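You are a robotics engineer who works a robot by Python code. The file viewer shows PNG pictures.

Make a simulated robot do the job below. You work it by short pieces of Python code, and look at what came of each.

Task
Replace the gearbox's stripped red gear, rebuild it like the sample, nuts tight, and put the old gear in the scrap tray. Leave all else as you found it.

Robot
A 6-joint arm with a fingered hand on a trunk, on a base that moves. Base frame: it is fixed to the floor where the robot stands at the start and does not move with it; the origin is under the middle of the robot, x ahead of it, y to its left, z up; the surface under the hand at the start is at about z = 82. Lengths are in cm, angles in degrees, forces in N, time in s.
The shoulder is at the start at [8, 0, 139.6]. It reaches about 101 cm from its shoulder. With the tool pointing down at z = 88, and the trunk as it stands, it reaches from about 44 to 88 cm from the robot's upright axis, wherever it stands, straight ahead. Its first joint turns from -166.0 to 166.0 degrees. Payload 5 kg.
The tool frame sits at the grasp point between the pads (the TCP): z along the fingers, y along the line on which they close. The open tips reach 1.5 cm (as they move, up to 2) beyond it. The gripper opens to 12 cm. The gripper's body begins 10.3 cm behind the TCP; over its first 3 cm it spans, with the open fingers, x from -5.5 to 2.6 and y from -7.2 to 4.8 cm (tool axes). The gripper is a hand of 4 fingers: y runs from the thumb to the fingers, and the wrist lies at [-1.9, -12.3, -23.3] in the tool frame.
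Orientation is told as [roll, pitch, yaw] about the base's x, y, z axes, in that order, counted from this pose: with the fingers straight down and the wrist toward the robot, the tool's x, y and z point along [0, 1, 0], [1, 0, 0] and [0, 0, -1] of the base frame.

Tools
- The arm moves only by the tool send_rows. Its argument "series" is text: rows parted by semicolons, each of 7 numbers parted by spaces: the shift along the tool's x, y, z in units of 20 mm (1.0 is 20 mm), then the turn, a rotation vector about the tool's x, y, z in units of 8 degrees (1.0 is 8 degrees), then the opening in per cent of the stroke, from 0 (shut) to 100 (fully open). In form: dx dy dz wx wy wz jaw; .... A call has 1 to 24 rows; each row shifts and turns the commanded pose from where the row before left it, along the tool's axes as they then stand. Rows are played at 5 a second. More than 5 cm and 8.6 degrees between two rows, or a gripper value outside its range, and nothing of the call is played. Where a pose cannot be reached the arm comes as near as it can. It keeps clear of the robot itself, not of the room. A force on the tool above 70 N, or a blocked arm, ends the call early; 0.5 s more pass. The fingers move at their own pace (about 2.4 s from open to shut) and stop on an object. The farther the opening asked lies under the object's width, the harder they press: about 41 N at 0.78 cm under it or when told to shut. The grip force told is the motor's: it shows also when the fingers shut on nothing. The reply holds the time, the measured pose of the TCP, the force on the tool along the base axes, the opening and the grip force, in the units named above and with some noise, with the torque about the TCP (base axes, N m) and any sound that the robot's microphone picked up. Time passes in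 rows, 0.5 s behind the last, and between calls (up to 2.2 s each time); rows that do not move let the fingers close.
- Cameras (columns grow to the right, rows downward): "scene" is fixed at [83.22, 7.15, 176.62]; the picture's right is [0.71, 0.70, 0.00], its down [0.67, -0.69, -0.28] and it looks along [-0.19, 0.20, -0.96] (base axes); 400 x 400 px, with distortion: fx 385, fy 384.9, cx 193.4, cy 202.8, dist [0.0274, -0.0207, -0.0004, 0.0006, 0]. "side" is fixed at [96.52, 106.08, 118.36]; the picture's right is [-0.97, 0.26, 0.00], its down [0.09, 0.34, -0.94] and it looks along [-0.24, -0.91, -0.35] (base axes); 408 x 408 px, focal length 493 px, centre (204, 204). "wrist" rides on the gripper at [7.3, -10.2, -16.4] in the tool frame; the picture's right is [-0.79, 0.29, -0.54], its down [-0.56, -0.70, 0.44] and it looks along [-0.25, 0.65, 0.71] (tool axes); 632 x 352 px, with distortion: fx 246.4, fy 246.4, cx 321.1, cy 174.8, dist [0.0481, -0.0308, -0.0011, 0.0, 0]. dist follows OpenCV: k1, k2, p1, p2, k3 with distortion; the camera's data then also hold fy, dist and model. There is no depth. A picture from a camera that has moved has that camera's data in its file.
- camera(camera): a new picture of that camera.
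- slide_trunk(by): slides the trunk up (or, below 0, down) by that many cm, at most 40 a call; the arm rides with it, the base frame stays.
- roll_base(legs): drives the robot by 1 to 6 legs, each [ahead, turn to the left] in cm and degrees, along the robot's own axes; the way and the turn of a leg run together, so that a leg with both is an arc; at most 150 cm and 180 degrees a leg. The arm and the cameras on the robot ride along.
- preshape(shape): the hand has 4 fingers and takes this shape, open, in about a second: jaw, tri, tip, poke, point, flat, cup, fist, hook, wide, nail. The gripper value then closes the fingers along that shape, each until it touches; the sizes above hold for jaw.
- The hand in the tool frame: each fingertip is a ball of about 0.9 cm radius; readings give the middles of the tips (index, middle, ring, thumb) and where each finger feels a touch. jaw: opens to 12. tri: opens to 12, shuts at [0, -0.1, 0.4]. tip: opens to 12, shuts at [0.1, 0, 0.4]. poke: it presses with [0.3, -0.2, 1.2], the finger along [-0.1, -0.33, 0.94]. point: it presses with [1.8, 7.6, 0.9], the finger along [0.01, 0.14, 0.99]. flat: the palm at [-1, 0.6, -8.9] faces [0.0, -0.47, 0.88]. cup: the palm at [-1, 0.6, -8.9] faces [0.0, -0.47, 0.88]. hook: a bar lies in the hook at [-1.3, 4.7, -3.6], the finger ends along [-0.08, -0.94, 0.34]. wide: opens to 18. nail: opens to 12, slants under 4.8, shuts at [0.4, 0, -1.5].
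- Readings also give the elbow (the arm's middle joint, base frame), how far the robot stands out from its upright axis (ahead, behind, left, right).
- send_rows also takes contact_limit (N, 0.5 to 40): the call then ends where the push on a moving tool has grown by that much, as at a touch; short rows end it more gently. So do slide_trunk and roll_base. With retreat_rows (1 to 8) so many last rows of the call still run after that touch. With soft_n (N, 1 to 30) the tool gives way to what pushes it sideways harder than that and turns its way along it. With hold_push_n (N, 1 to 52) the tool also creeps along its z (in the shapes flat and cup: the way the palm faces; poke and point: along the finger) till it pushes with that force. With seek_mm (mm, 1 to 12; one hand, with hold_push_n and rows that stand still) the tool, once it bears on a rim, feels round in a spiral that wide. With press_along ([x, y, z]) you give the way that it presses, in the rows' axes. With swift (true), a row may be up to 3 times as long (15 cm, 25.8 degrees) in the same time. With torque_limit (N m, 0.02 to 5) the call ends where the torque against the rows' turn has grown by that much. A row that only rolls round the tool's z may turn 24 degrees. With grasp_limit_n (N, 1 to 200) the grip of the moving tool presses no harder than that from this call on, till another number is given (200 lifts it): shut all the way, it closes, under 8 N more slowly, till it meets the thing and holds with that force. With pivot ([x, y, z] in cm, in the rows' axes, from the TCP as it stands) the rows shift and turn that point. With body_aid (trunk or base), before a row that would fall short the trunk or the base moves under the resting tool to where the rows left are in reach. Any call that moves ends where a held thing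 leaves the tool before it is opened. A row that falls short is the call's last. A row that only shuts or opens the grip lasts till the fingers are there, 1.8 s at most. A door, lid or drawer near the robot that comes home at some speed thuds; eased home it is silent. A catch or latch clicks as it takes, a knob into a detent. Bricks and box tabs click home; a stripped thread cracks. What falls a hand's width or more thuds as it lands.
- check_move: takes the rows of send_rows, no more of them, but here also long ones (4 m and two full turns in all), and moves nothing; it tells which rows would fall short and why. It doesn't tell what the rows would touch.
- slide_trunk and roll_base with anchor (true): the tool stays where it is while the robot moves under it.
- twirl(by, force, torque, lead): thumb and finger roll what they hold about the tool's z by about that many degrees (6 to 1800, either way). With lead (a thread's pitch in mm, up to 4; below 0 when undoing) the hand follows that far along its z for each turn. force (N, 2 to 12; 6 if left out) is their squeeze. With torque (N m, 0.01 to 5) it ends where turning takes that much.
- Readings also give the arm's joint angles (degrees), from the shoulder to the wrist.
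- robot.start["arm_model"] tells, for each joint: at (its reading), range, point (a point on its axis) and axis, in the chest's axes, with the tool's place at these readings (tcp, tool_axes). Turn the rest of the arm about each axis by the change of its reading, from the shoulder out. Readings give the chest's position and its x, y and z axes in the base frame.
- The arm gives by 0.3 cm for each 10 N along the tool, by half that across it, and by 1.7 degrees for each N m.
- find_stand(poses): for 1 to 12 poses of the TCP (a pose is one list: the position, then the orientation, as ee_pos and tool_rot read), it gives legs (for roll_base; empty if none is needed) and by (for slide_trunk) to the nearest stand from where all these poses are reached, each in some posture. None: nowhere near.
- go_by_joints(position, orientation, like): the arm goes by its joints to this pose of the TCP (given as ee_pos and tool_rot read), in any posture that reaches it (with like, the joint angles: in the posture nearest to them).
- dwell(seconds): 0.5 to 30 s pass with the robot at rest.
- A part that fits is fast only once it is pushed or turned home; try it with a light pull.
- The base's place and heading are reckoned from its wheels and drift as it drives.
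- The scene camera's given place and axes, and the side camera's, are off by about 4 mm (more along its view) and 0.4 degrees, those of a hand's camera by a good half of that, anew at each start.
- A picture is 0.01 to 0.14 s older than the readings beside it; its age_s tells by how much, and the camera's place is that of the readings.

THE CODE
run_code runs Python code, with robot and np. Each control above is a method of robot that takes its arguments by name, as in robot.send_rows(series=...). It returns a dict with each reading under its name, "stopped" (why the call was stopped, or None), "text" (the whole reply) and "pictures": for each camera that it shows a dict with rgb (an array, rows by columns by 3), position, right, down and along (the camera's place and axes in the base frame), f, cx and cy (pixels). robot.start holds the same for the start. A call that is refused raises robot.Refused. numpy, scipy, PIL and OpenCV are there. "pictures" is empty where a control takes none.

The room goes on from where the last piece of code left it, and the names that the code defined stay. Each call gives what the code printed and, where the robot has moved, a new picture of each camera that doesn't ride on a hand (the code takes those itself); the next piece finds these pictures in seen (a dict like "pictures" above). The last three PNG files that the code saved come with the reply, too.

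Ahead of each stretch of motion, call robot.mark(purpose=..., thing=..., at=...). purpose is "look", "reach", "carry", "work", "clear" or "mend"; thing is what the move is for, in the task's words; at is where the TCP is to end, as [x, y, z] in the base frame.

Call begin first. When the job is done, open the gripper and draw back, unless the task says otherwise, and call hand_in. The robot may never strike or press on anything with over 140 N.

Request:
begin()

```text
The code runs in /workdir/runs/start0.
time_s: 0.0
ee_pos: [63.92, 31.78, 105.33]
tool_rot: [0.1, 0.0, 0.0]
contact_force: [0.3, -1.1, -0.2]
torque: [-0.01, -0.02, 0.01]
grip_width: 11.96
finger_force: 0.0
shape: jaw
fingertips: [[0.74, 6.83, 0.43], [-1.39, 6.86, 0.49], [-3.56, 6.8, -0.01], [0.04, -6.92, 0.16]]
joint angles: [-34.3, 33.7, 0.0, 100.4, -20.2, -101.4, 24.4]
elbow: [29.24, 14.57, 108.07]
trunk travel left (down, up): [-67.5, 16.5]
robot x, y, heading: [-0.13, -0.04, -0.2]
stands out: [73.2, 29.6, 40.9, 33.8]
chest position: [0.1, 0.14, 139.48]
chest axes: [[1.0, 0.0, -0.0001], [0.0, 1.0, -0.0001], [0.0001, 0.0001, 1.0]]
at 0 s; pictures: scene, side
```

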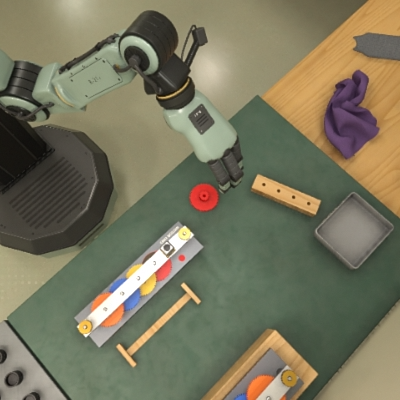

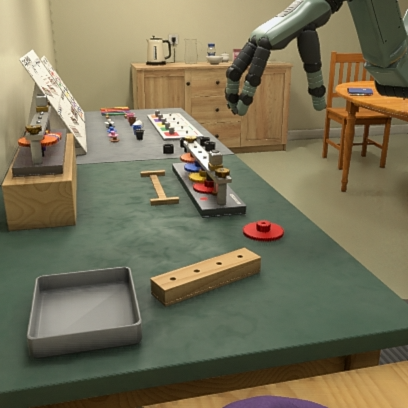

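```python
from PIL import Image
import json
print(robot.start.keys())
print(robot.start['arm_model'])
pics={}
for c in ['scene','side','wrist']:
    r=robot.camera(camera=c)
    p=r['pictures'][c]; pics[c]=p
    print(c,{k:v for k,v in p.items() if k!='rgb'})
    im=Image.fromarray(p['rgb']); s=3 if c!='wrist' else 2
    im.resize((im.width*s,im.height*s),Image.LANCZOS).save(c+'.png')
print(r['text'])
```

```text
dict_keys(['stopped', 'text', 'time_s', 'ee_pos', 'tool_rot', 'contact_force', 'torque', 'grip_width', 'finger_force', 'shape', 'fingertips', 'joint angles', 'elbow', 'trunk travel left (down, up)', 'robot x, y, heading', 'stands out', 'chest position', 'chest axes', 'pictures', 'arm_model'])
{'at': [-34.31, 33.67, 0.0, 100.37, -20.22, -101.41, 24.42], 'range': [[-164.0, 164.0], [-66.0, 124.0], [0.0, 0.0], [2.0, 147.0], [-164.0, 164.0], [-115.0, 115.0], [-172.0, 172.0]], 'point': [[7.99, -0.02, 10.51], [7.99, -0.02, 0.01], [13.58, 3.8, -10.16], [29.3, 14.53, -31.72], [37.98, 20.45, -26.94], [51.7, 29.81, -10.88], [55.91, 29.81, -16.47]], 'axis': [[0.0001, 0.0001, -1.0], [0.5636, -0.826, 0.0], [0.0, 0.0, 0.0], [0.5636, -0.826, 0.0], [0.5937, 0.4051, 0.6953], [0.3304, -0.9106, 0.2484], [0.6018, 0.0004, -0.7987]], 'slides': [False, False, False, False, False, False, False], 'tcp': [63.99, 31.77, -34.18], 'tool_axes': [[-0.0002, 1.0, 0.0004], [1.0, 0.0002, -0.0001], [-0.0001, 0.0004, -1.0]]}
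scene {'position': array([ 83.22,   7.15, 176.62]), 'right': array([0.7131, 0.701 , 0.    ]), 'down': array([ 0.674 , -0.6857, -0.275 ]), 'along': array([-0.1927,  0.1961, -0.9615]), 'f': 385.0, 'cx': 193.4, 'cy': 202.8, 'fy': 384.9, 'dist': array([ 0.0274, -0.0207, -0.0004,  0.0006,  0.    ]), 'model': 'radial', 'age_s': 0.102}
side {'position': array([ 96.52, 106.08, 118.36]), 'right': array([-0.9667,  0.2561,  0.    ]), 'down': array([ 0.09  ,  0.3397, -0.9362]), 'along': array([-0.2397, -0.905 , -0.3514]), 'f': 493.1, 'cx': 204.0, 'cy': 204.0, 'age_s': 0.095}
wrist {'position': array([ 53.85,  39.04, 121.84]), 'right': array([ 0.2886, -0.7895,  0.5417]), 'down': array([-0.7004, -0.5598, -0.4426]), 'along': array([ 0.6527, -0.2517, -0.7146]), 'f': 246.4, 'cx': 321.1, 'cy': 174.8, 'fy': 246.4, 'dist': array([ 0.0481, -0.0308, -0.0011,  0.    ,  0.    ]), 'model': 'radial', 'age_s': 0.107}
taken
at 0 s; pictures: scene.png, side.png, wrist.png
```

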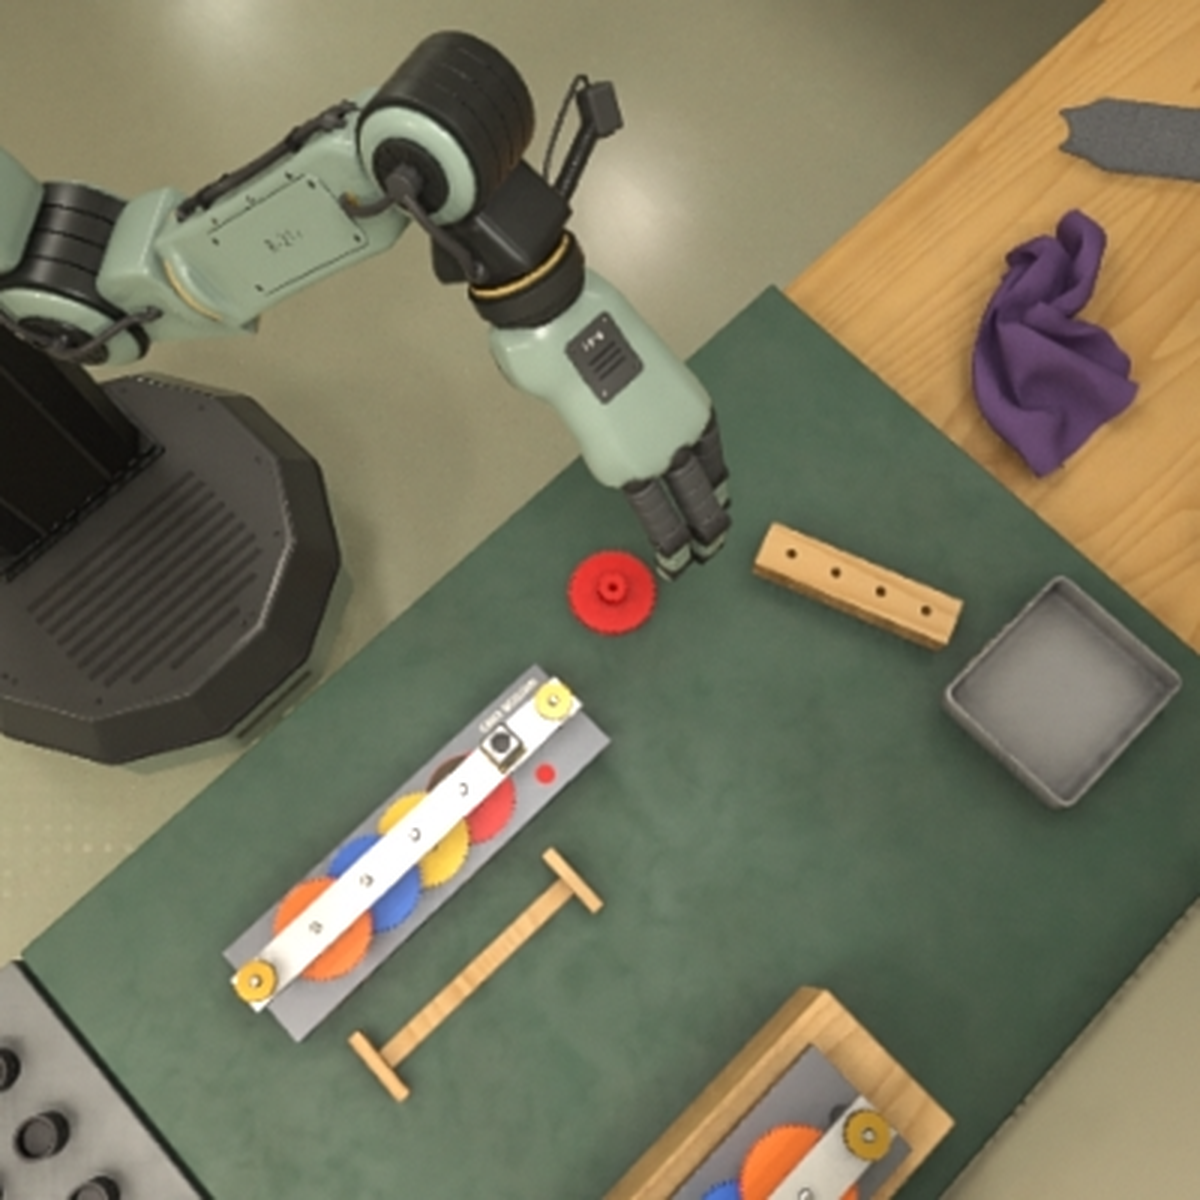

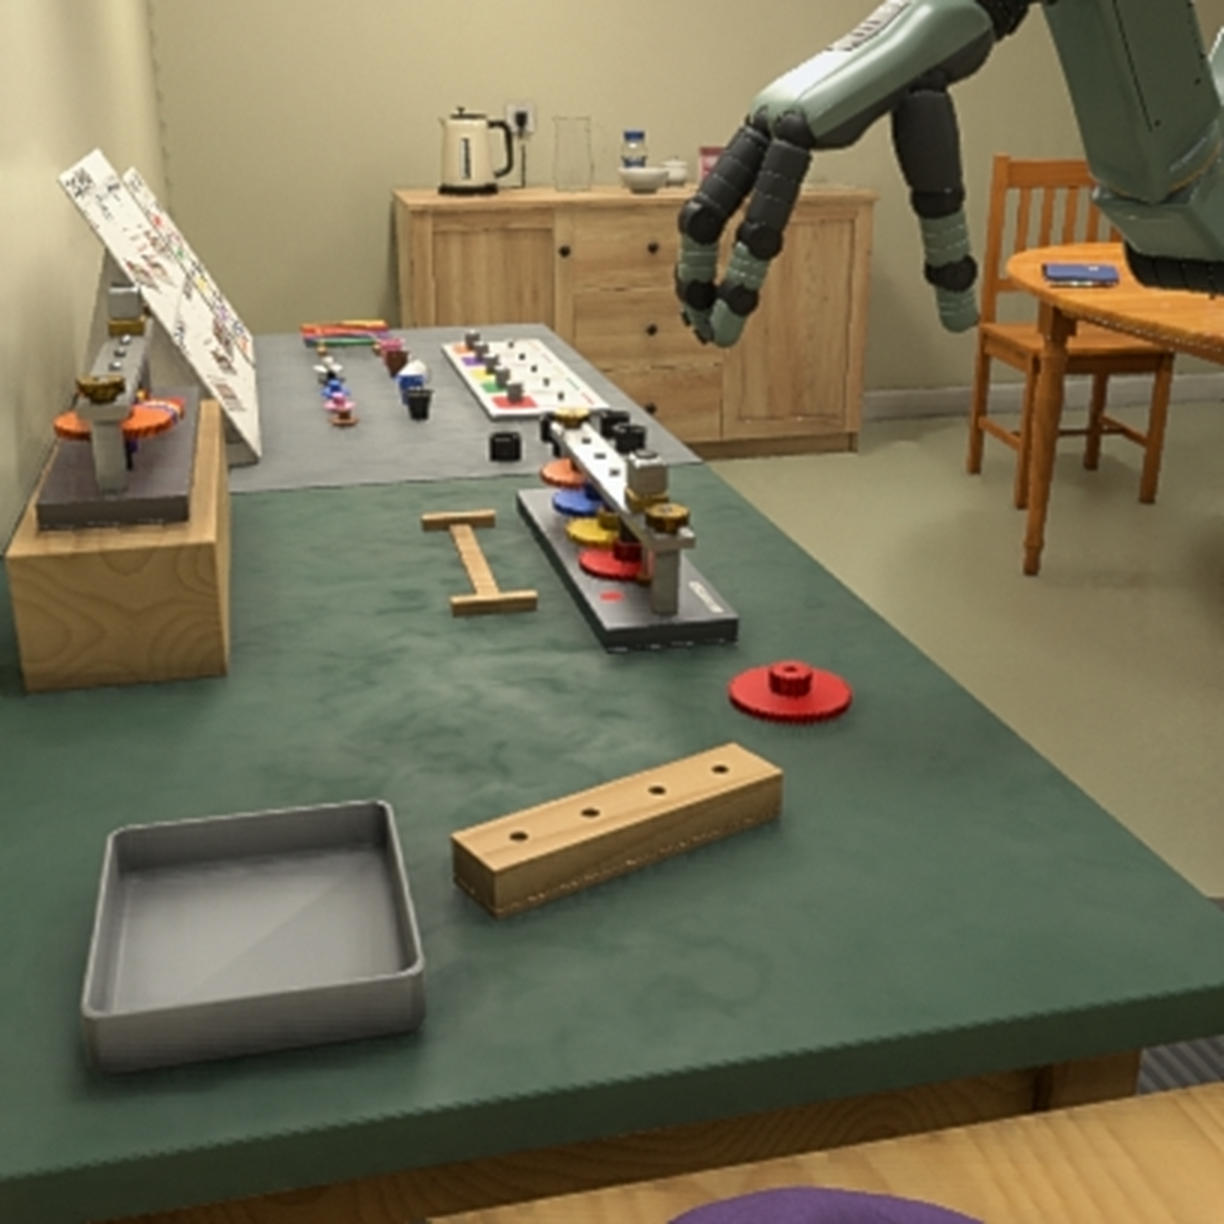

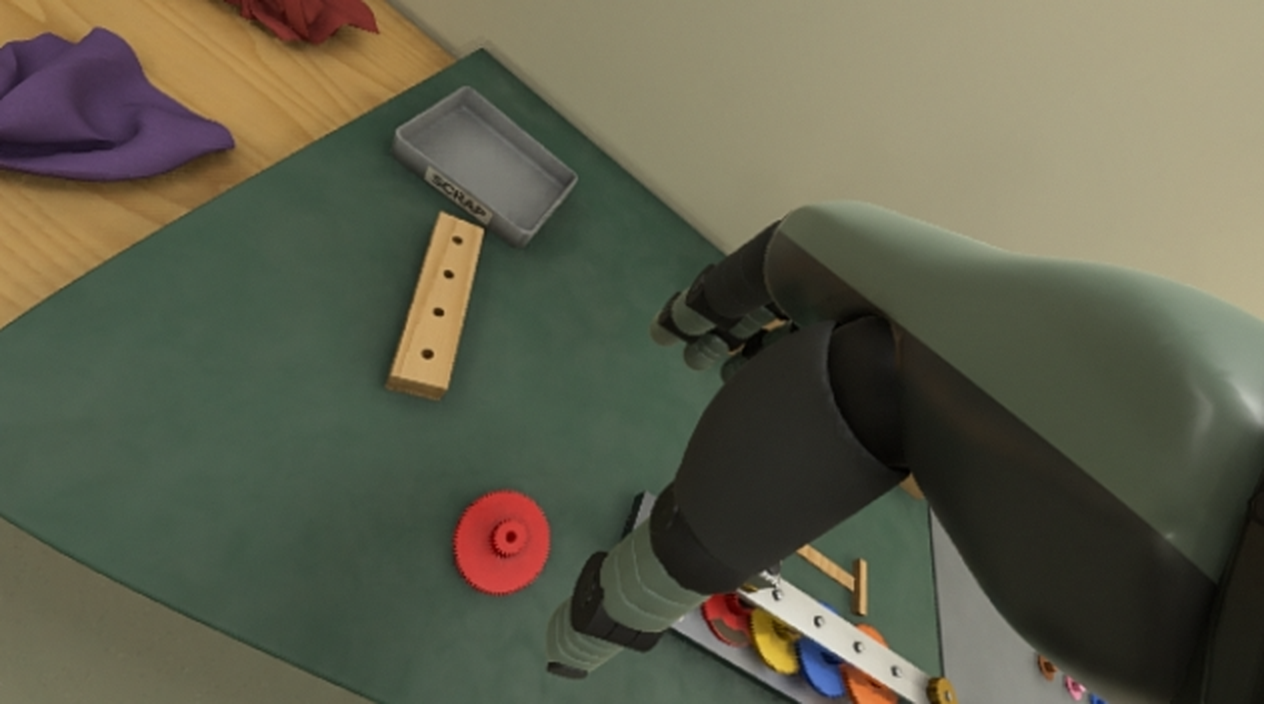

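```python
import cv2
def grab(c,n=6):
    ps=[robot.camera(camera=c)['pictures'][c] for _ in range(n)]
    p=dict(ps[-1]); p['rgb']=np.mean([q['rgb'].astype(float) for q in ps],0).round().astype(np.uint8)
    return p
def crop(p,box,s,name=None,grid=0):
    im=Image.fromarray(p['rgb']).crop(box); im=im.resize((im.width*s,im.height*s),Image.BICUBIC)
    if grid:
        from PIL import ImageDraw
        d=ImageDraw.Draw(im)
        for x in range((box[0]//grid+1)*grid,box[2],grid):
            X=(x-box[0]+.5)*s; d.line([X,0,X,8],fill='cyan'); d.text((X+2,8),str(x),fill='cyan')
        for y in range((box[1]//grid+1)*grid,box[3],grid):
            Y=(y-box[1]+.5)*s; d.line([0,Y,8,Y],fill='cyan'); d.text((10,Y-5),str(y),fill='cyan')
    if name: im.save(name)
    return im
S0=grab('scene');D0=grab('side');W0=grab('wrist')
crop(S0,(65,175,235,375),7,'a.png',10)
crop(D0,(130,120,300,250),8,'b.png',10)
crop(D0,(0,70,100,200),9,'c.png',10)
```

```text
at 0 s; pictures: a.png, b.png, c.png
```

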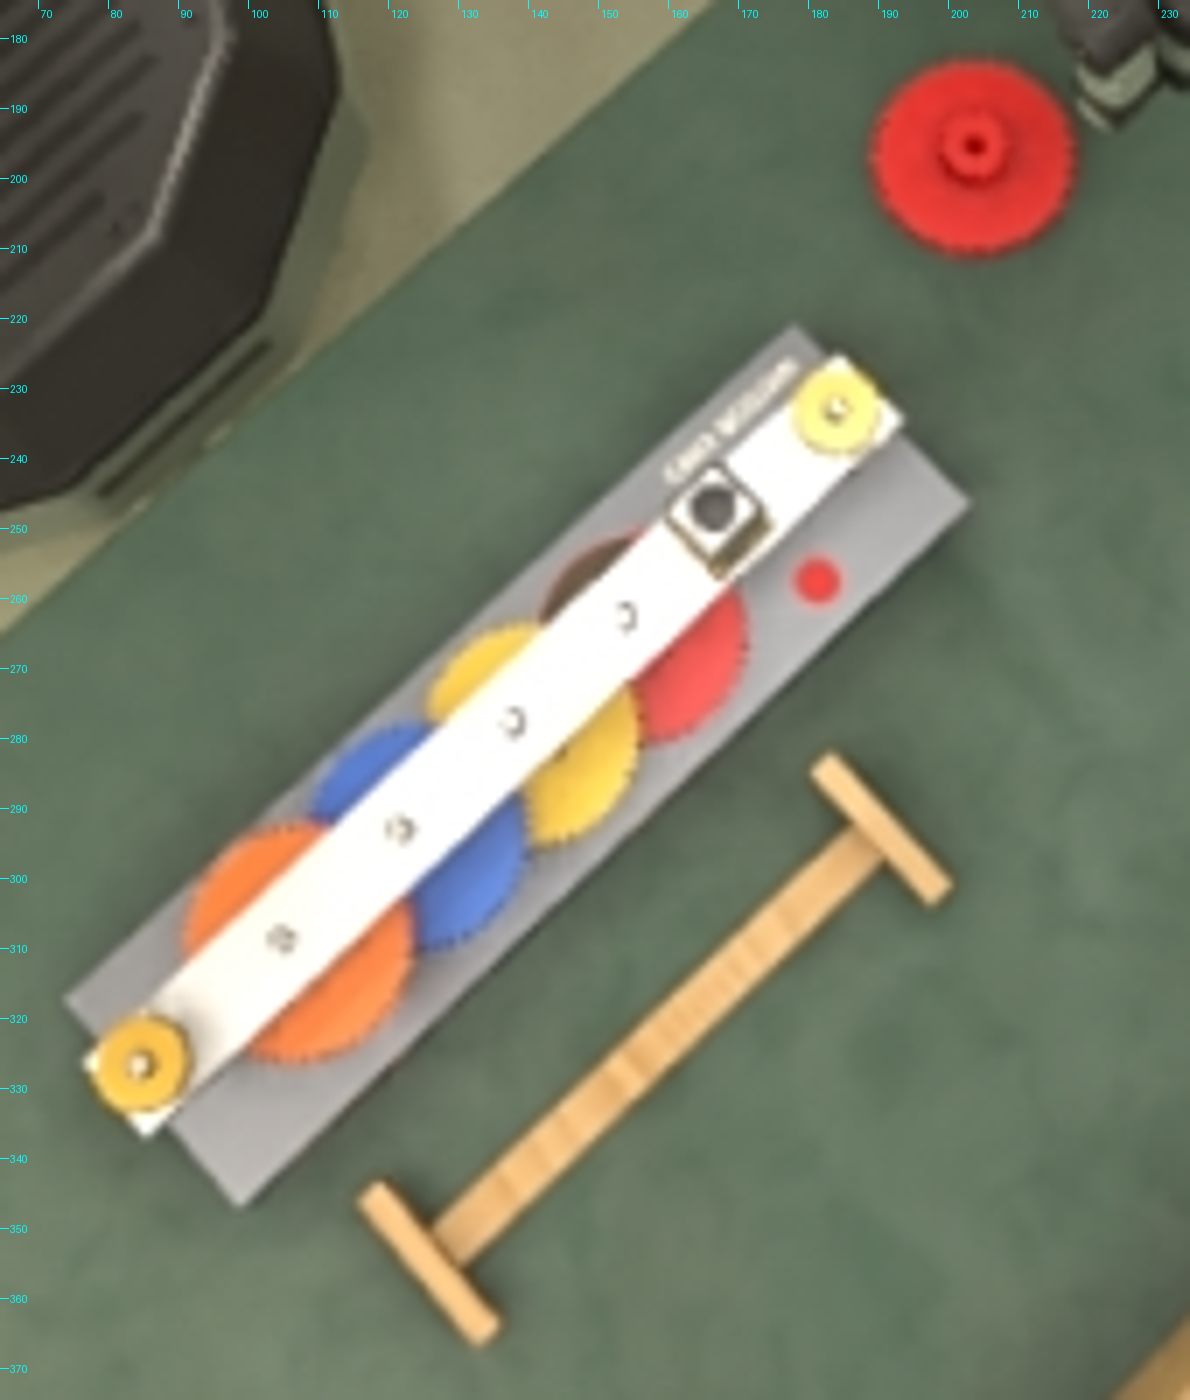

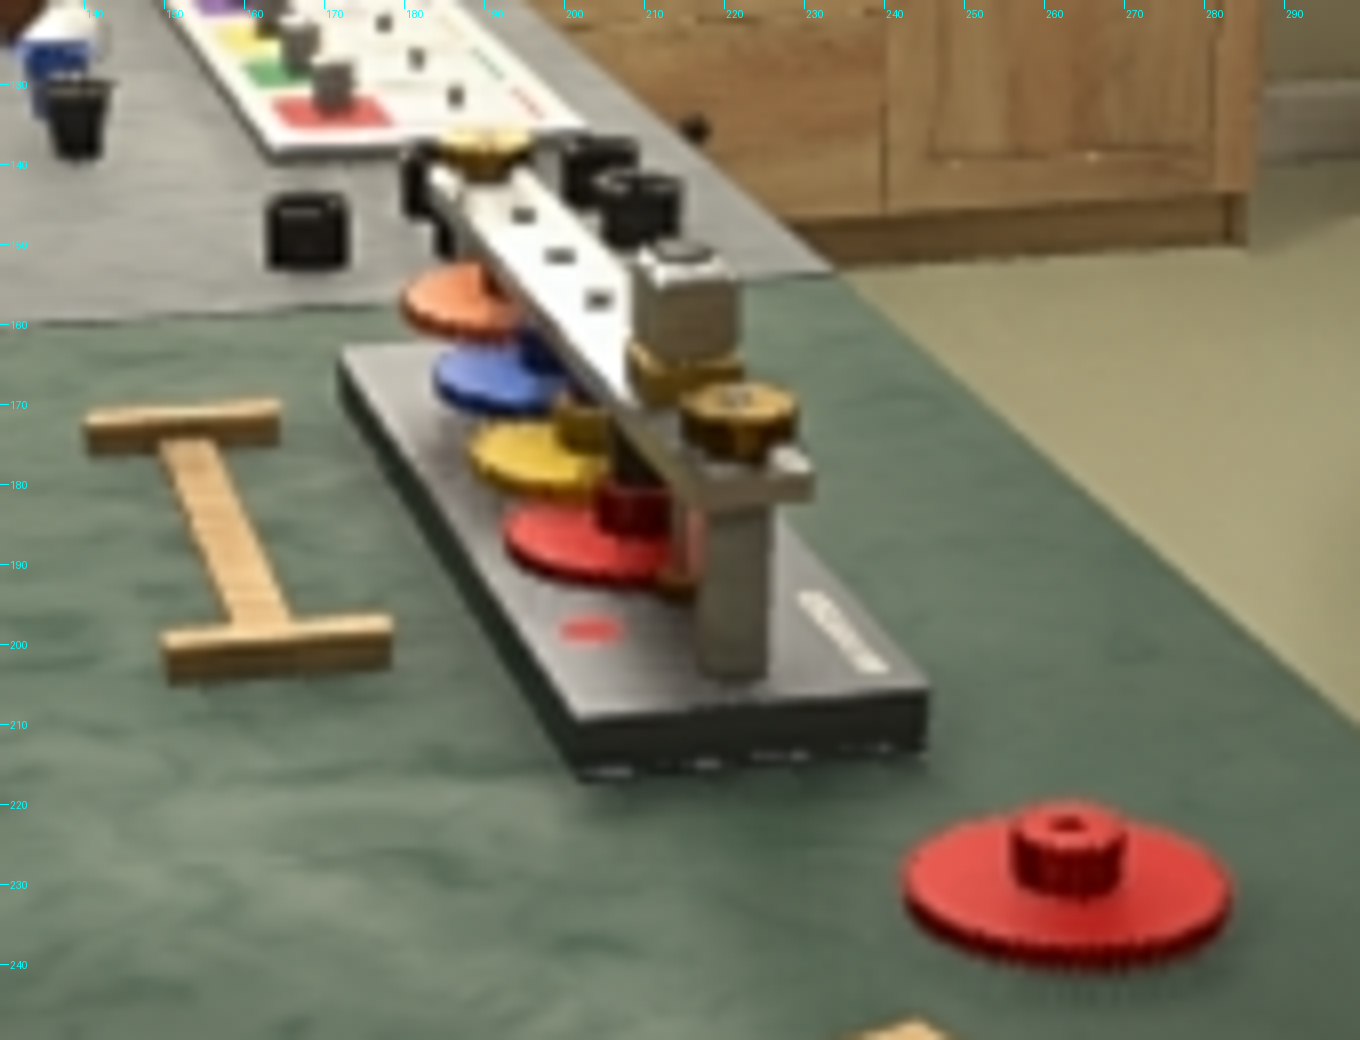

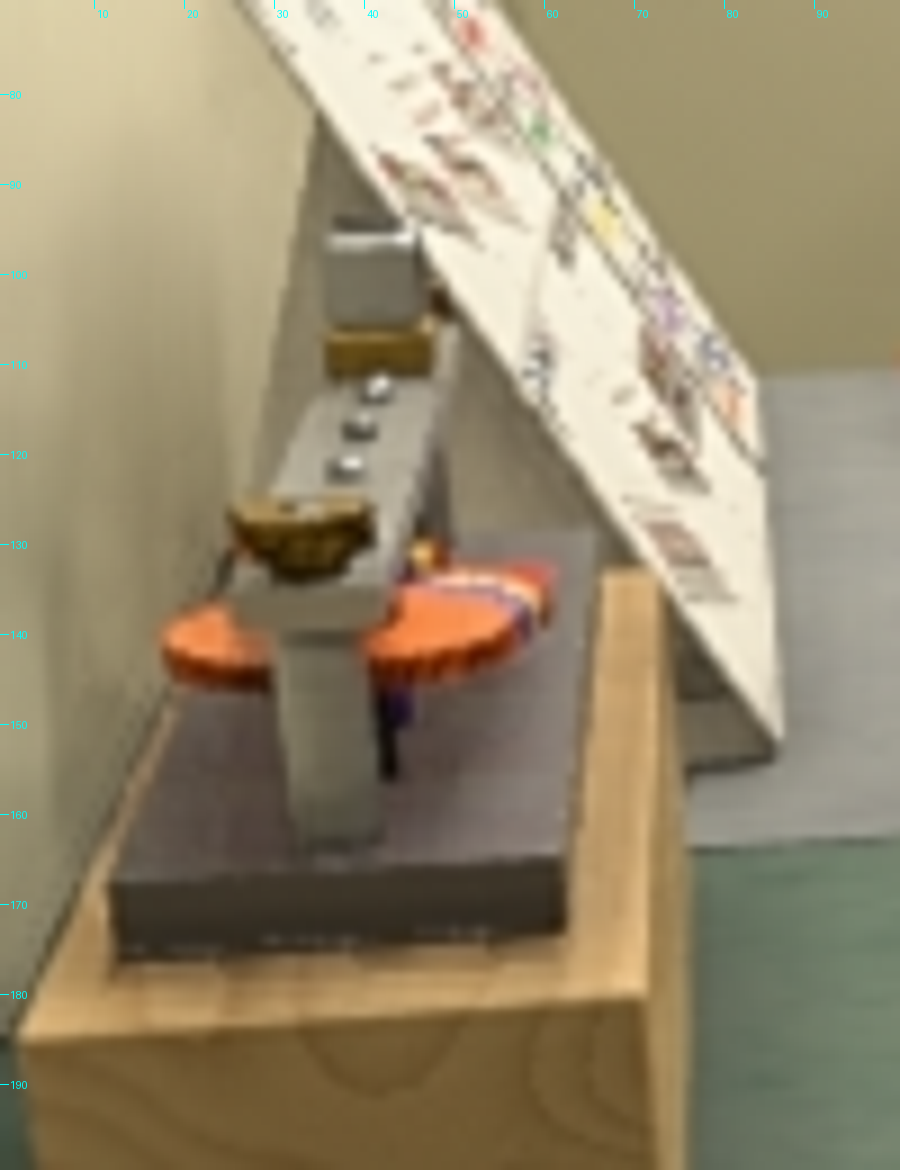

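```python
from scipy.spatial.transform import Rotation as Rot
from scipy.optimize import least_squares
def Kof(p): return np.array([[p['f'],0,p['cx']],[0,p.get('fy',p['f']),p['cy']],[0,0,1.]])
def Rof(p): return np.array([p['right'],p['down'],p['along']])
def ray(p,uv):
    d=np.array(p.get('dist',np.zeros(5)),float)
    x=cv2.undistortPoints(np.array([[uv]],float),Kof(p),d)[0,0]
    v=Rof(p).T@np.array([x[0],x[1],1.]); return v/np.linalg.norm(v)
def atz(p,uv,z):
    v=ray(p,uv); o=np.array(p['position']); return o+v*(z-o[2])/v[2]
def proj(p,X):
    X=np.atleast_2d(np.array(X,float)); c=(X-p['position'])@Rof(p).T
    d=np.array(p.get('dist',np.zeros(5)),float)
    return cv2.projectPoints(c,np.zeros(3),np.zeros(3),Kof(p),d)[0][:,0]
def tri(*obs):
    A=np.zeros((3,3));b=np.zeros(3)
    for p,uv in obs:
        v=ray(p,uv);M=np.eye(3)-np.outer(v,v);A+=M;b+=M@p['position']
    X=np.linalg.solve(A,b)
    return X.round(2),[ (proj(p,X)[0]-uv).round(1) for p,uv in obs]
for n,a,b in [('nutA',(183.9,232.9),(221.4,169.2)),('nutB',(84.4,326.5),(190,136.5)),('motor',(166.3,247.2),(214.5,150.6)),('newgear',(203.7,195.3),(262.9,222.5)),
 ('plate c1',(203,246.3),(202,209)),('plate c2',(177.8,220.8),(245.3,205.3)),('plate c3',(98.7,347),(172,162.7)),('dot',(181.2,257.5),(203.3,198.2)),('sh yellow',(137.7,277.6),(204.3,156.9)),('sh blue',(121.5,293),(199.5,151.4)),('sh or',(104.7,308.6),(195,146.3))]:
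    print(n,tri((S0,a),(D0,b)))
crop(W0,(300,230,490,352),7,'a.png',10)
crop(W0,(180,30,310,310),5,'b.png',10)
crop(S0,(190,320,330,400),8,'c.png',10)
```

```text
nutA (array([69.6 , 18.02, 91.06]), [array([0.2, 0.4]), array([ 0.5, -0.1])])
nutB (array([ 68.91, -10.91,  91.13]), [array([0.5, 0.8]), array([ 0.8, -0.1])])
motor (array([69.5 , 12.79, 93.46]), [array([0.3, 0.5]), array([ 0.5, -0.1])])
newgear (array([65.14, 29.27, 83.91]), [array([0.1, 0.1]), array([ 0.1, -0. ])])
plate c1 (array([74.04, 19.85, 83.89]), [array([0.1, 0.2]), array([ 0.2, -0. ])])
plate c2 (array([65.2 , 20.04, 83.87]), [array([0.2, 0.3]), array([ 0.4, -0.1])])
plate c3 (array([ 73.27, -13.  ,  84.15]), [array([0.3, 0.5]), array([ 0.5, -0.1])])
dot (array([72.24, 14.21, 83.98]), [array([0.2, 0.3]), array([ 0.4, -0.1])])
sh yellow (array([69.24,  3.84, 89.8 ]), [array([0.3, 0.5]), array([ 0.6, -0.1])])
sh blue (array([69.13, -0.91, 89.85]), [array([0.3, 0.5]), array([ 0.5, -0.1])])
sh or (array([69.  , -5.68, 89.9 ]), [array([0.4, 0.6]), array([ 0.6, -0.1])])
at 0 s; pictures: a.png, b.png, c.png
```

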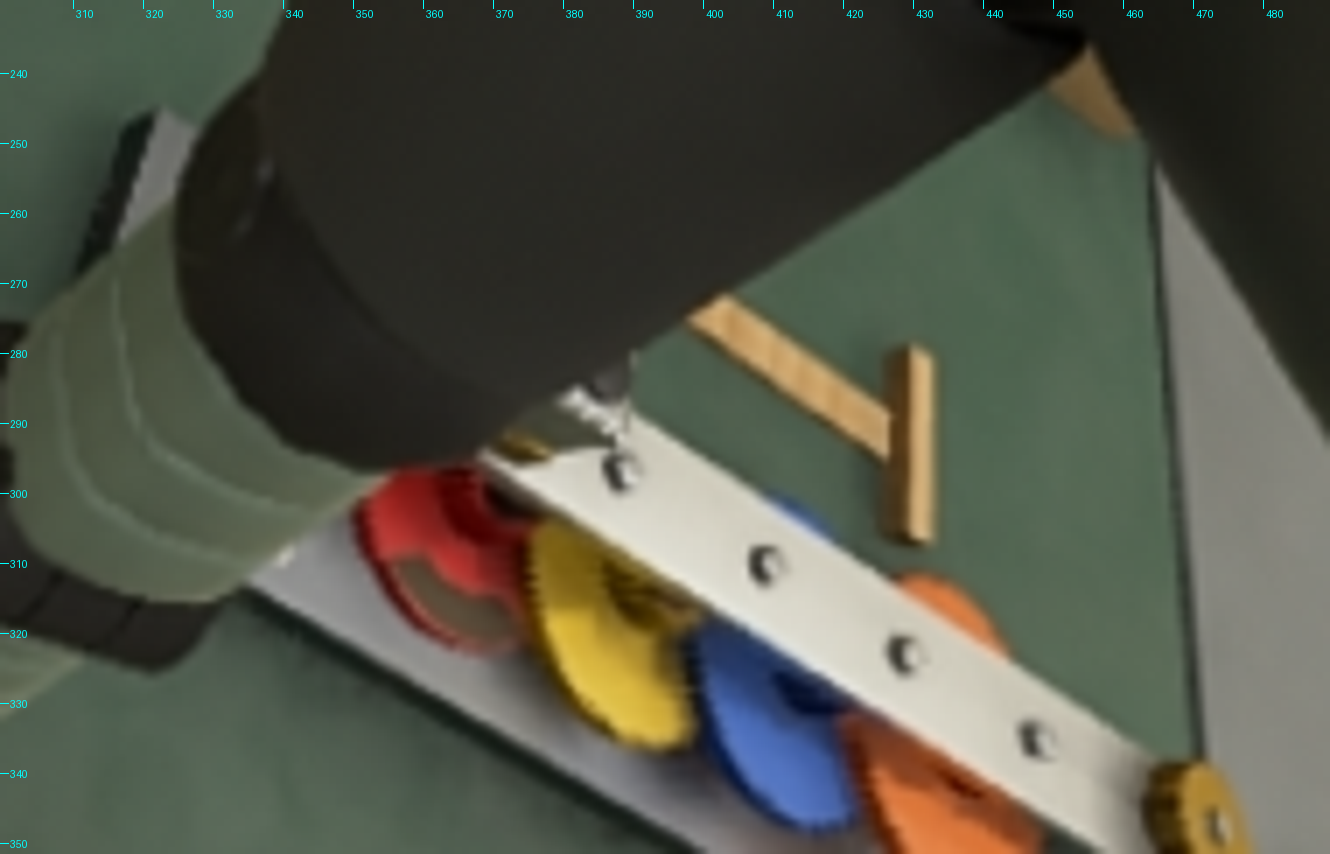

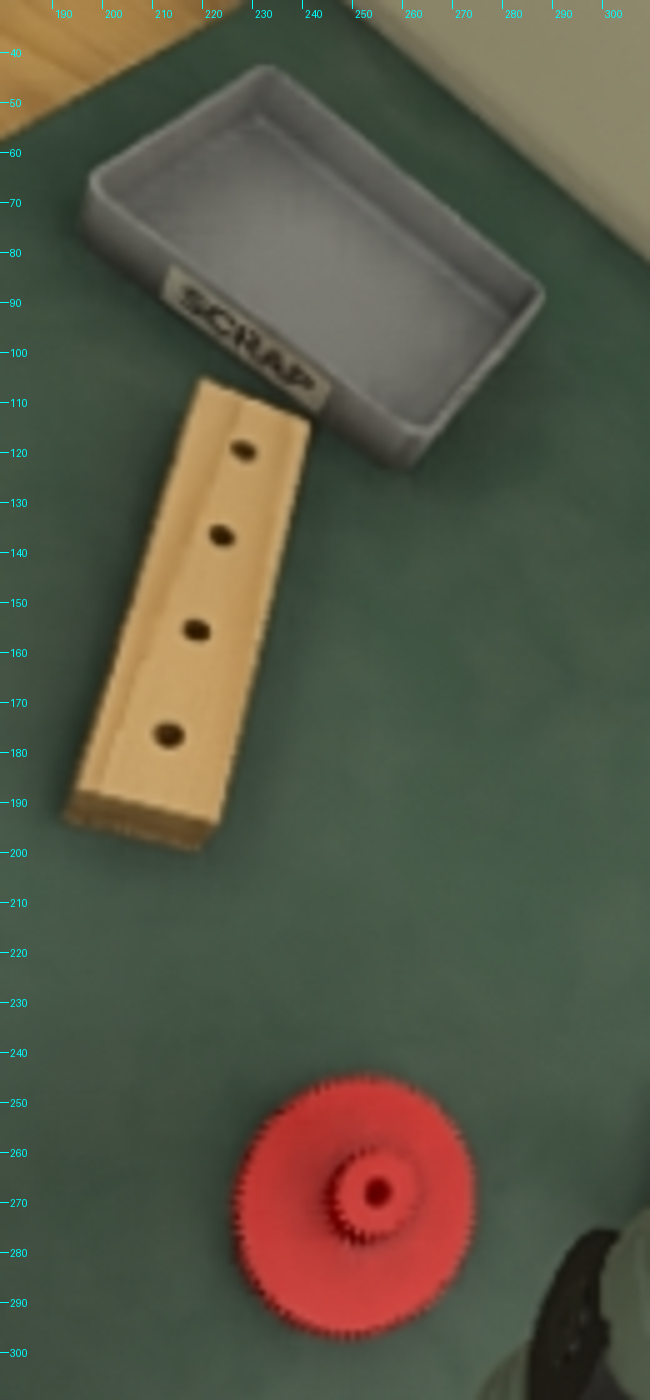

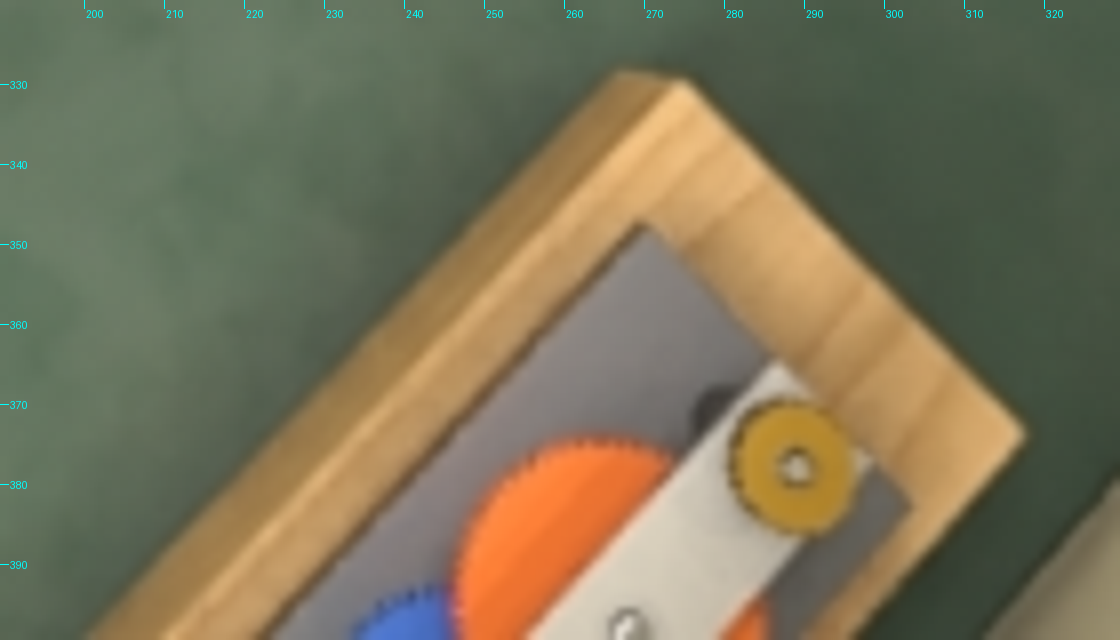

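```python
for n,a,b in [('rack h1',(263.5,184.3),(240,256)),('rack h2',(278.3,190.5),(218.7,263.3)),('rack h3',(293.2,197),(196.3,270.5)),('rack h4',(308.3,203.3),(172.5,278.3)),
 ('tray c1',(353,192.5),(140,322)),('tray c2',(393,227),(28,338)),('tray c3',(354,268),(37,276)),('tray c4',(315,232.5),(128.5,267)),
 ('rest a1',(182,283),(178,197)),('rest a2',(199.3,302.3),(150,199)),('rest b1',(117,344.7),(164,170)),('rest b2',(134.5,365.3),(140,171.2)),('sample nut',(289,377.8),(33.3,126))]:
    print(n,tri((S0,a),(D0,b)))
print('wrist newgear',tri((S0,(203.7,195.3)),(W0,(255,268))), tri((D0,(262.9,222.5)),(W0,(255,268))))
for n,a,b in [('h1',(263.5,184.3),(213.3,176.4)),('h4',(308.3,203.3),(228.2,119.5)),('shY',(137.7,277.6),(409,310)),('shO',(104.7,308.6),(447.7,335.2)),('nutB',(84.4,326.5),(473.4,347.6))]:
    print(n,tri((S0,a),(W0,b)))
print('edge',atz(S0,(257,95),82),atz(S0,(8,316),82))
R0=np.array([[0,1,0],[1,0,0],[0,0,-1.]]).T
def Rrpy(rpy): return Rot.from_euler('xyz',rpy,degrees=True).as_matrix()@R0
def rpyR(R): return Rot.from_matrix(R@R0.T).as_euler('xyz',degrees=True)
print(robot.find_stand(poses=[[69.6,18,90,0,0,0],[68.9,-11,90,0,0,0],[65,29,84,0,0,0],[82,4,85,0,0,0]])['text'])
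print(robot.find_stand(poses=[[94,48,87,0,0,25]])['text'])
```

```text
rack h1 (array([73.88, 41.85, 84.36]), [array([-0.1, -0.2]), array([-0.5,  0.1])])
rack h2 (array([77.64, 43.23, 84.31]), [array([-0.1, -0.1]), array([-0.2,  0. ])])
rack h3 (array([81.41, 44.54, 84.31]), [array([-0.1, -0.1]), array([-0.3,  0. ])])
rack h4 (array([85.17, 45.91, 84.31]), [array([-0., -0.]), array([-0.1, -0. ])])
tray c1 (array([91.18, 55.74, 84.57]), [array([-0.3, -0.3]), array([-0.9,  0. ])])
tray c2 (array([103.7 ,  55.56,  84.49]), [array([0.3, 0.2]), array([0.7, 0. ])])
tray c3 (array([103.25,  41.06,  84.63]), [array([0.8, 0.7]), array([1.7, 0.1])])
tray c4 (array([90.91, 41.29, 84.5 ]), [array([-0.5, -0.5]), array([-1.1,  0. ])])
rest a1 (array([76.62, 10.11, 83.22]), [array([0.4, 0.5]), array([ 0.7, -0.1])])
rest a2 (array([82.59,  9.83, 83.22]), [array([0.2, 0.3]), array([ 0.4, -0. ])])
rest b1 (array([75.85, -9.96, 83.29]), [array([0.5, 0.8]), array([ 0.8, -0.1])])
rest b2 (array([ 81.82, -10.11,  83.39]), [array([0.4, 0.6]), array([ 0.6, -0. ])])
sample nut (array([103.7 ,  11.32,  99.93]), [array([0.6, 0.6]), array([0.7, 0.1])])
wrist newgear (array([65.27, 29.5 , 83.79]), [array([ 1.1, -0. ]), array([0.5, 1.8])]) (array([65.36, 29.78, 84.13]), [array([-0., -0.]), array([ 0., -0.])])
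h1 (array([74.09, 42.12, 84.58]), [array([ 1.4, -0.6]), array([1.2, 2.1])])
h4 (array([85.28, 46.18, 84.81]), [array([ 1.6, -1. ]), array([1.5, 2.3])])
shY (array([69.34,  4.01, 89.88]), [array([1.1, 0.3]), array([0.7, 1.7])])
shO (array([69.06, -5.53, 89.96]), [array([1. , 0.3]), array([0.7, 1.5])])
nutB (array([ 68.95, -10.75,  91.19]), [array([1.1, 0.4]), array([0.8, 1.6])])
edge [55.04257534 60.93770894 82.        ] [ 52.60853484 -23.74952965  82.        ]
legs: [[7.5, 0.0]]
by: -10.0
legs: [[0.0, 26.6], [33.54, 0.0], [0.0, -26.6]]
by: 0.0
at 0 s; pictures: scene, side
```

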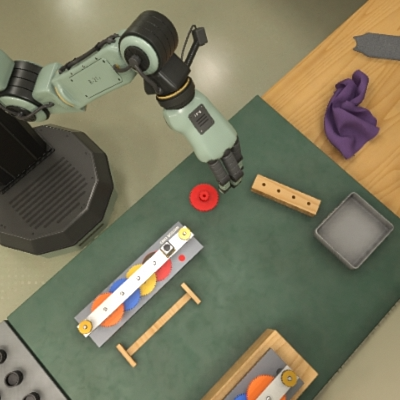

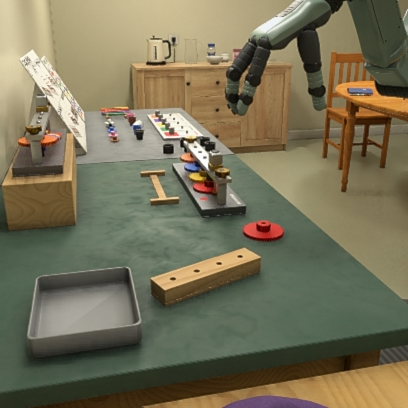

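```python
from scipy.spatial.transform import Slerp
class St: pass
st=St(); st.last=robot.start
st.p=np.array(robot.start['ee_pos'],float); st.R=Rrpy(robot.start['tool_rot']); st.jaw=100.
def meas(r=None):
    r=r or st.last; return np.array(r['ee_pos'],float),Rrpy(r['tool_rot'])
def mkrows(poses,p0=None,R0_=None):
    p=st.p.copy() if p0 is None else p0; R=st.R.copy() if R0_ is None else R0_
    out=[]
    for (q,Q,j) in poses:
        d=R.T@(q-p)/2; w=np.degrees(Rot.from_matrix(R.T@Q).as_rotvec())/8
        out.append(' '.join('%.4f'%v for v in list(d)+list(w))+' %.2f'%j); p,R=q,Q
    return '; '.join(out)
def chk(p,rpy):
    r=robot.check_move(series=mkrows([(np.array(p,float),Rrpy(rpy),50)])); return r['text']
for p,o in [((69.6,18,90.5),(0,0,0)),((68.9,-11,90.5),(0,0,0)),((65,29,83.5),(0,0,0)),((79,4,84),(0,0,0)),((79,13,86),(0,0,0)),((69,-5,86),(0,0,0)),((74,42,88),(0,0,20)),((85,46,88),(0,0,20)),((95,46,87),(0,-20,25))]:
    print(p,o,chk(p,o))
```

```text
(69.6, 18, 90.5) (0, 0, 0) every row is in reach
fingertips at the last pose, as now bent (base frame): [[76.5, 18.8, 90.2], [76.6, 16.6, 90.1], [76.6, 14.4, 90.6], [62.8, 18.0, 90.4]]
(68.9, -11, 90.5) (0, 0, 0) every row is in reach
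fingertips at the last pose, as now bent (base frame): [[75.8, -10.2, 90.2], [75.9, -12.4, 90.1], [75.9, -14.6, 90.6], [62.1, -11.0, 90.4]]
(65, 29, 83.5) (0, 0, 0) every row is in reach
fingertips at the last pose, as now bent (base frame): [[71.9, 29.8, 83.2], [72.0, 27.6, 83.1], [72.0, 25.4, 83.6], [58.2, 29.0, 83.4]]
(79, 4, 84) (0, 0, 0) every row is in reach
fingertips at the last pose, as now bent (base frame): [[85.9, 4.8, 83.7], [86.0, 2.6, 83.6], [86.0, 0.4, 84.1], [72.2, 4.0, 83.9]]
(79, 13, 86) (0, 0, 0) every row is in reach
fingertips at the last pose, as now bent (base frame): [[85.9, 13.8, 85.7], [86.0, 11.6, 85.6], [86.0, 9.4, 86.1], [72.2, 13.0, 85.9]]
(69, -5, 86) (0, 0, 0) every row is in reach
fingertips at the last pose, as now bent (base frame): [[75.9, -4.2, 85.7], [76.0, -6.4, 85.6], [76.0, -8.6, 86.1], [62.2, -5.0, 85.9]]
(74, 42, 88) (0, 0, 20) every row is in reach
fingertips at the last pose, as now bent (base frame): [[80.2, 45.1, 87.6], [81.0, 43.0, 87.5], [81.8, 41.0, 88.0], [67.6, 39.6, 87.9]]
(85, 46, 88) (0, 0, 20) would fall short: row 1 (row 1: the arm is stretched; short by 7.5 cm and 5.0 degrees; no clear posture reaches the last pose from here; it does with the base 10.0 cm ahead and 0.0 to the left and the trunk moved by -30.0; with body_aid the robot looks for a place from which the rows are in reach)
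fingertips at the last pose, as now bent (base frame): [[91.2, 49.1, 87.6], [92.0, 47.0, 87.5], [92.8, 45.0, 88.0], [78.6, 43.6, 87.9]]
(95, 46, 87) (0, -20, 25) would fall short: row 1 (row 1: the arm is stretched; short by 12.3 cm and 10.0 degrees; no clear posture reaches the last pose from here; it does with the base 20.0 cm ahead and 0.0 to the left and the trunk moved by -15.0; with body_aid the robot looks for a place from which the rows are in reach)
fingertips at the last pose, as now bent (base frame): [[100.7, 49.5, 89.0], [101.7, 47.5, 88.9], [102.5, 45.5, 89.4], [89.3, 43.3, 84.5]]
at 0 s; pictures: scene, side
```

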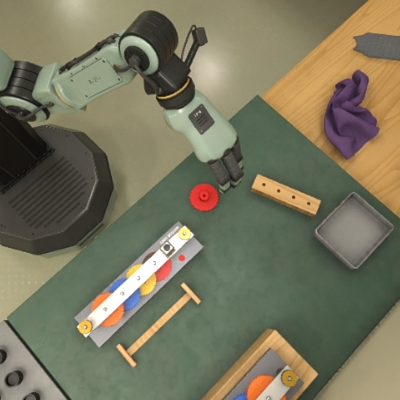

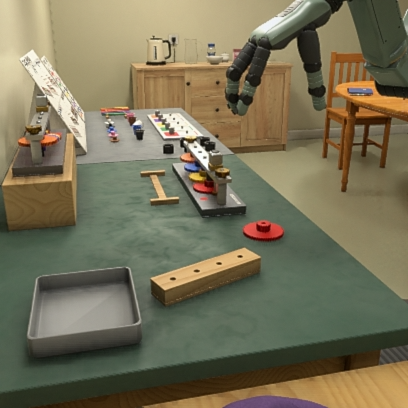

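```python
def show(r):
    keys=['time_s','ee_pos','tool_rot','contact_force','torque','grip_width','finger_force']
    print(r['text'] if st.verbose else ' | '.join('%s %s'%(k,r.get(k)) for k in keys), '| STOP:',r['stopped'])
st.verbose=True
def after(r,resync=False):
    st.last=r
    if resync or r['stopped']: st.p,st.R=meas(r)
    show(r); return r
def path(wps,v=2.5,w=6.,blend=2.0,minrows=2):
    # wps: list of (pos, rpy or R or None, jaw or None); rounded corners, eased ends
    P=[st.p.copy()];Q=[st.R.copy()];J=[st.jaw]
    for x in wps:
        x=list(x)+[None]*(3-len(x))
        P.append(P[-1] if x[0] is None else np.array(x[0],float))
        Q.append(Q[-1] if x[1] is None else (x[1] if np.shape(x[1])==(3,3) else Rrpy(x[1])))
        J.append(J[-1] if x[2] is None else x[2])
    L=[max(np.linalg.norm(P[i+1]-P[i])/v,np.degrees(Rot.from_matrix(Q[i].T@Q[i+1]).magnitude())/w,1e-3) for i in range(len(P)-1)]
    s=np.r_[0,np.cumsum(L)];T=s[-1];P=np.array(P)
    sl=Slerp(s,Rot.from_matrix(np.array(Q)))
    n=max(minrows,int(np.ceil(T+1.5)))
    vel=np.minimum(1,np.minimum((np.arange(n)+.7)/2.2,(n-np.arange(n)-.3)/2.2)); u=np.cumsum(vel)/vel.sum()*T
    out=[]
    for t in u:
        t=min(t,T); h=min(blend/v,t,T-t); tt=np.linspace(t-h,t+h,9)
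        p=np.array([np.interp(tt,s,P[:,k]).mean() for k in range(3)])
        out.append((p,sl(t).as_matrix(),float(np.interp(t,s,J))))
    return out
def play(poses,**kw):
    for i in range(0,len(poses),24):
        ch=poses[i:i+24]
        r=robot.send_rows(series=mkrows(ch),**kw)
        st.p,st.R,st.jaw=ch[-1][0].copy(),ch[-1][1].copy(),ch[-1][2]
        after(r,resync=any(k in kw for k in('hold_push_n','soft_n','seek_mm')))
        if r['stopped']: break
    return r
def go(*wps,v=2.5,w=6.,blend=2.0,hold=0,**kw):
    ps=path(wps,v,w,blend); ps+= [ps[-1]]*hold
    return play(ps,**kw)
def J(cm): return cm/12*100
Wlog={}
def wpic(name,s=2,n=4):
    p=grab('wrist',n); p['ee']=meas(); Wlog[name]=p
    crop(p,(0,0,632,352),s,'w.png',50); return p
robot.mark(purpose='reach',thing='motor-end nut',at=[69.7,18.2,90.8])
after(robot.preshape(shape='tip'))
go(((69.7,18.2,97.5),(0,0,0),J(5.5)))
W1=wpic('W1')
```

```text
time_s: 0.9
ee_pos: [63.91, 31.78, 105.34]
tool_rot: [0.1, 0.0, 0.0]
contact_force: [0.4, -0.2, -1.0]
torque: [-0.01, -0.02, 0.02]
grip_width: 11.59
finger_force: 0.1
shape: tip
fingertips: [[-0.02, 6.34, 0.48], [-1.16, -0.38, -4.97], [-3.36, -0.98, -6.32], [0.01, -7.04, 0.2]]
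joint angles: [-34.3, 33.7, 0.0, 100.4, -20.3, -101.4, 24.4]
elbow: [29.24, 14.57, 108.07]
trunk travel left (down, up): [-67.5, 16.5]
robot x, y, heading: [-0.13, -0.04, -0.2]
stands out: [71.6, 29.6, 40.9, 33.8]
chest position: [0.09, 0.14, 139.48]
chest axes: [[1.0, 0.0, 0.0], [0.0, 1.0, -0.0001], [0.0, 0.0001, 1.0]] | STOP: None
time_s: 3.2
ee_pos: [69.63, 18.03, 97.65]
tool_rot: [0.1, 0.1, 0.0]
contact_force: [-0.1, -0.7, 0.5]
torque: [-0.02, 0.0, 0.0]
grip_width: 5.74
finger_force: 0.0
shape: tip
fingertips: [[0.03, 3.59, 0.54], [-1.24, -0.39, -5.51], [-3.3, -0.9, -6.53], [0.02, -3.94, 0.29]]
joint angles: [-18.0, 26.7, 0.0, 97.8, -10.7, -88.9, 14.8]
elbow: [28.99, 6.97, 104.76]
joints allow a turn about the tool's z of: [80.0, -130.0]
trunk travel left (down, up): [-67.5, 16.5]
robot x, y, heading: [-0.13, -0.04, -0.2]
stands out: [76.1, 29.6, 33.8, 33.8]
chest position: [0.09, 0.13, 139.48]
chest axes: [[1.0, 0.0, 0.0], [0.0, 1.0, -0.0001], [0.0, 0.0001, 1.0]] | STOP: None
at 3 s; pictures: scene, side, w.png
```

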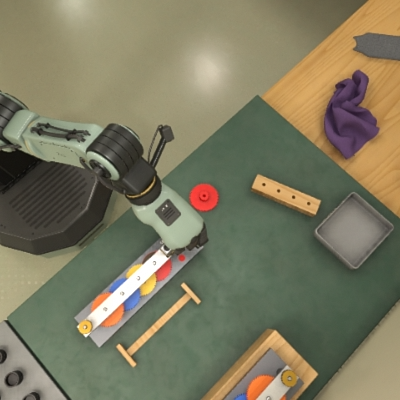

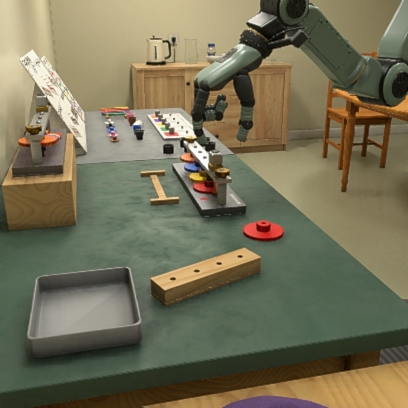

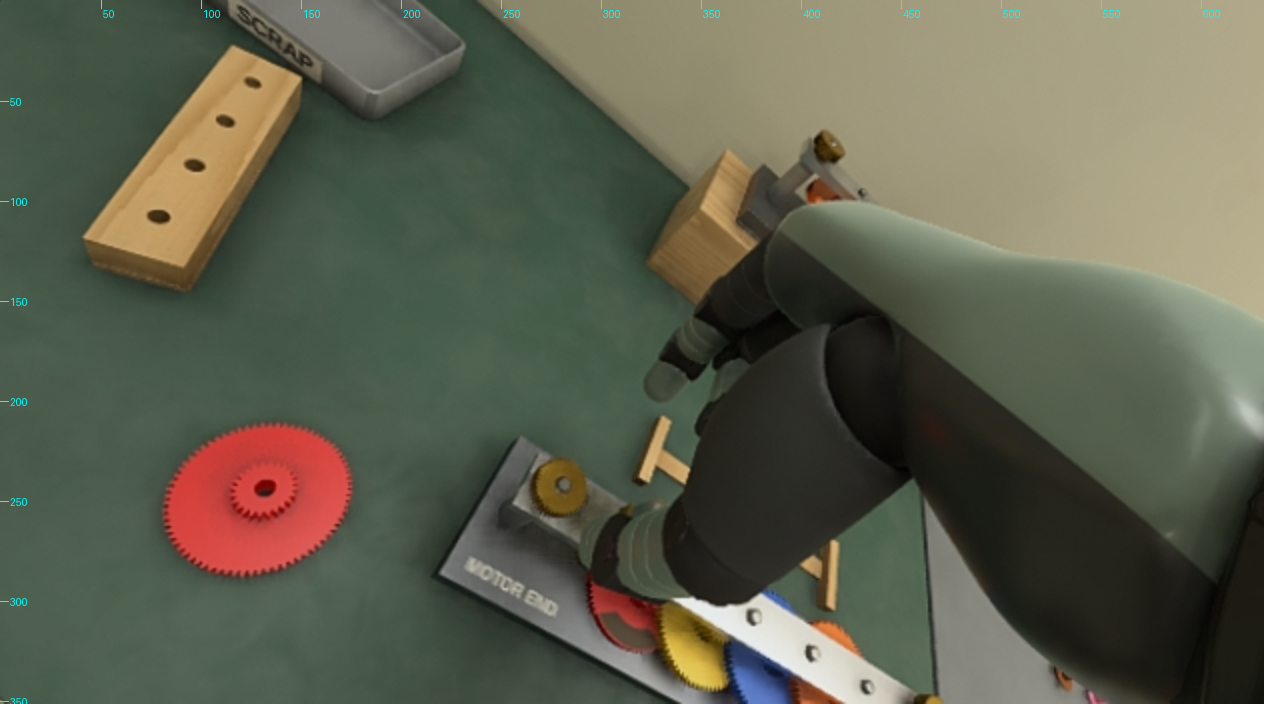

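```python
from PIL import ImageDraw
def tips(r=None):
    r=r or st.last; p,R=meas(r); return np.array(r['fingertips'])@R.T+p
def cropm(p,box,s,name,pts=(),grid=10,circ=()):
    im=crop(p,box,s,None,grid); d=ImageDraw.Draw(im)
    f=lambda uv:((uv[0]-box[0]+.5)*s,(uv[1]-box[1]+.5)*s)
    for X in pts:
        x,y=f(proj(p,X)[0]); d.line([x-5,y,x+5,y],fill='magenta'); d.line([x,y-5,x,y+5],fill='magenta')
    for c in circ:
        d.line([f(uv) for uv in proj(p,c)],fill='lime')
    im.save(name); return im
def hcirc(c,r,n=60):
    a=np.linspace(0,2*np.pi,n); return np.array(c)+r*np.c_[np.cos(a),np.sin(a),0*a]
def sph(p,c,r):
    v=np.array(c)-p['position']; v/=np.linalg.norm(v); a=np.cross(v,[0,0,1.]);a/=np.linalg.norm(a);b=np.cross(v,a)
    t=np.linspace(0,2*np.pi,40); return c+r*(np.outer(np.cos(t),a)+np.outer(np.sin(t),b))
T1=tips(); D1=grab('side'); S1=grab('scene')
cropm(W1,(205,160,365,320),8,'a.png',[T1[0],T1[3],(69.6,18.02,91.06)],circ=[sph(W1,T1[0],.9),sph(W1,T1[3],.9)])
cropm(D1,(180,90,280,220),9,'b.png',[T1[0],T1[3]],circ=[sph(D1,T1[0],.9),sph(D1,T1[3],.9)])
cropm(W1,(30,10,190,300),4,'c.png',[(65.14,29.27,83.91)])
print(W1['position'],W1['along'], st.last['ee_pos'])
```

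```text
[ 59.52  25.31 114.31] [ 0.6515 -0.2508 -0.7161] [69.63, 18.03, 97.65]
at 3 s; pictures: a.png, b.png, c.png
```

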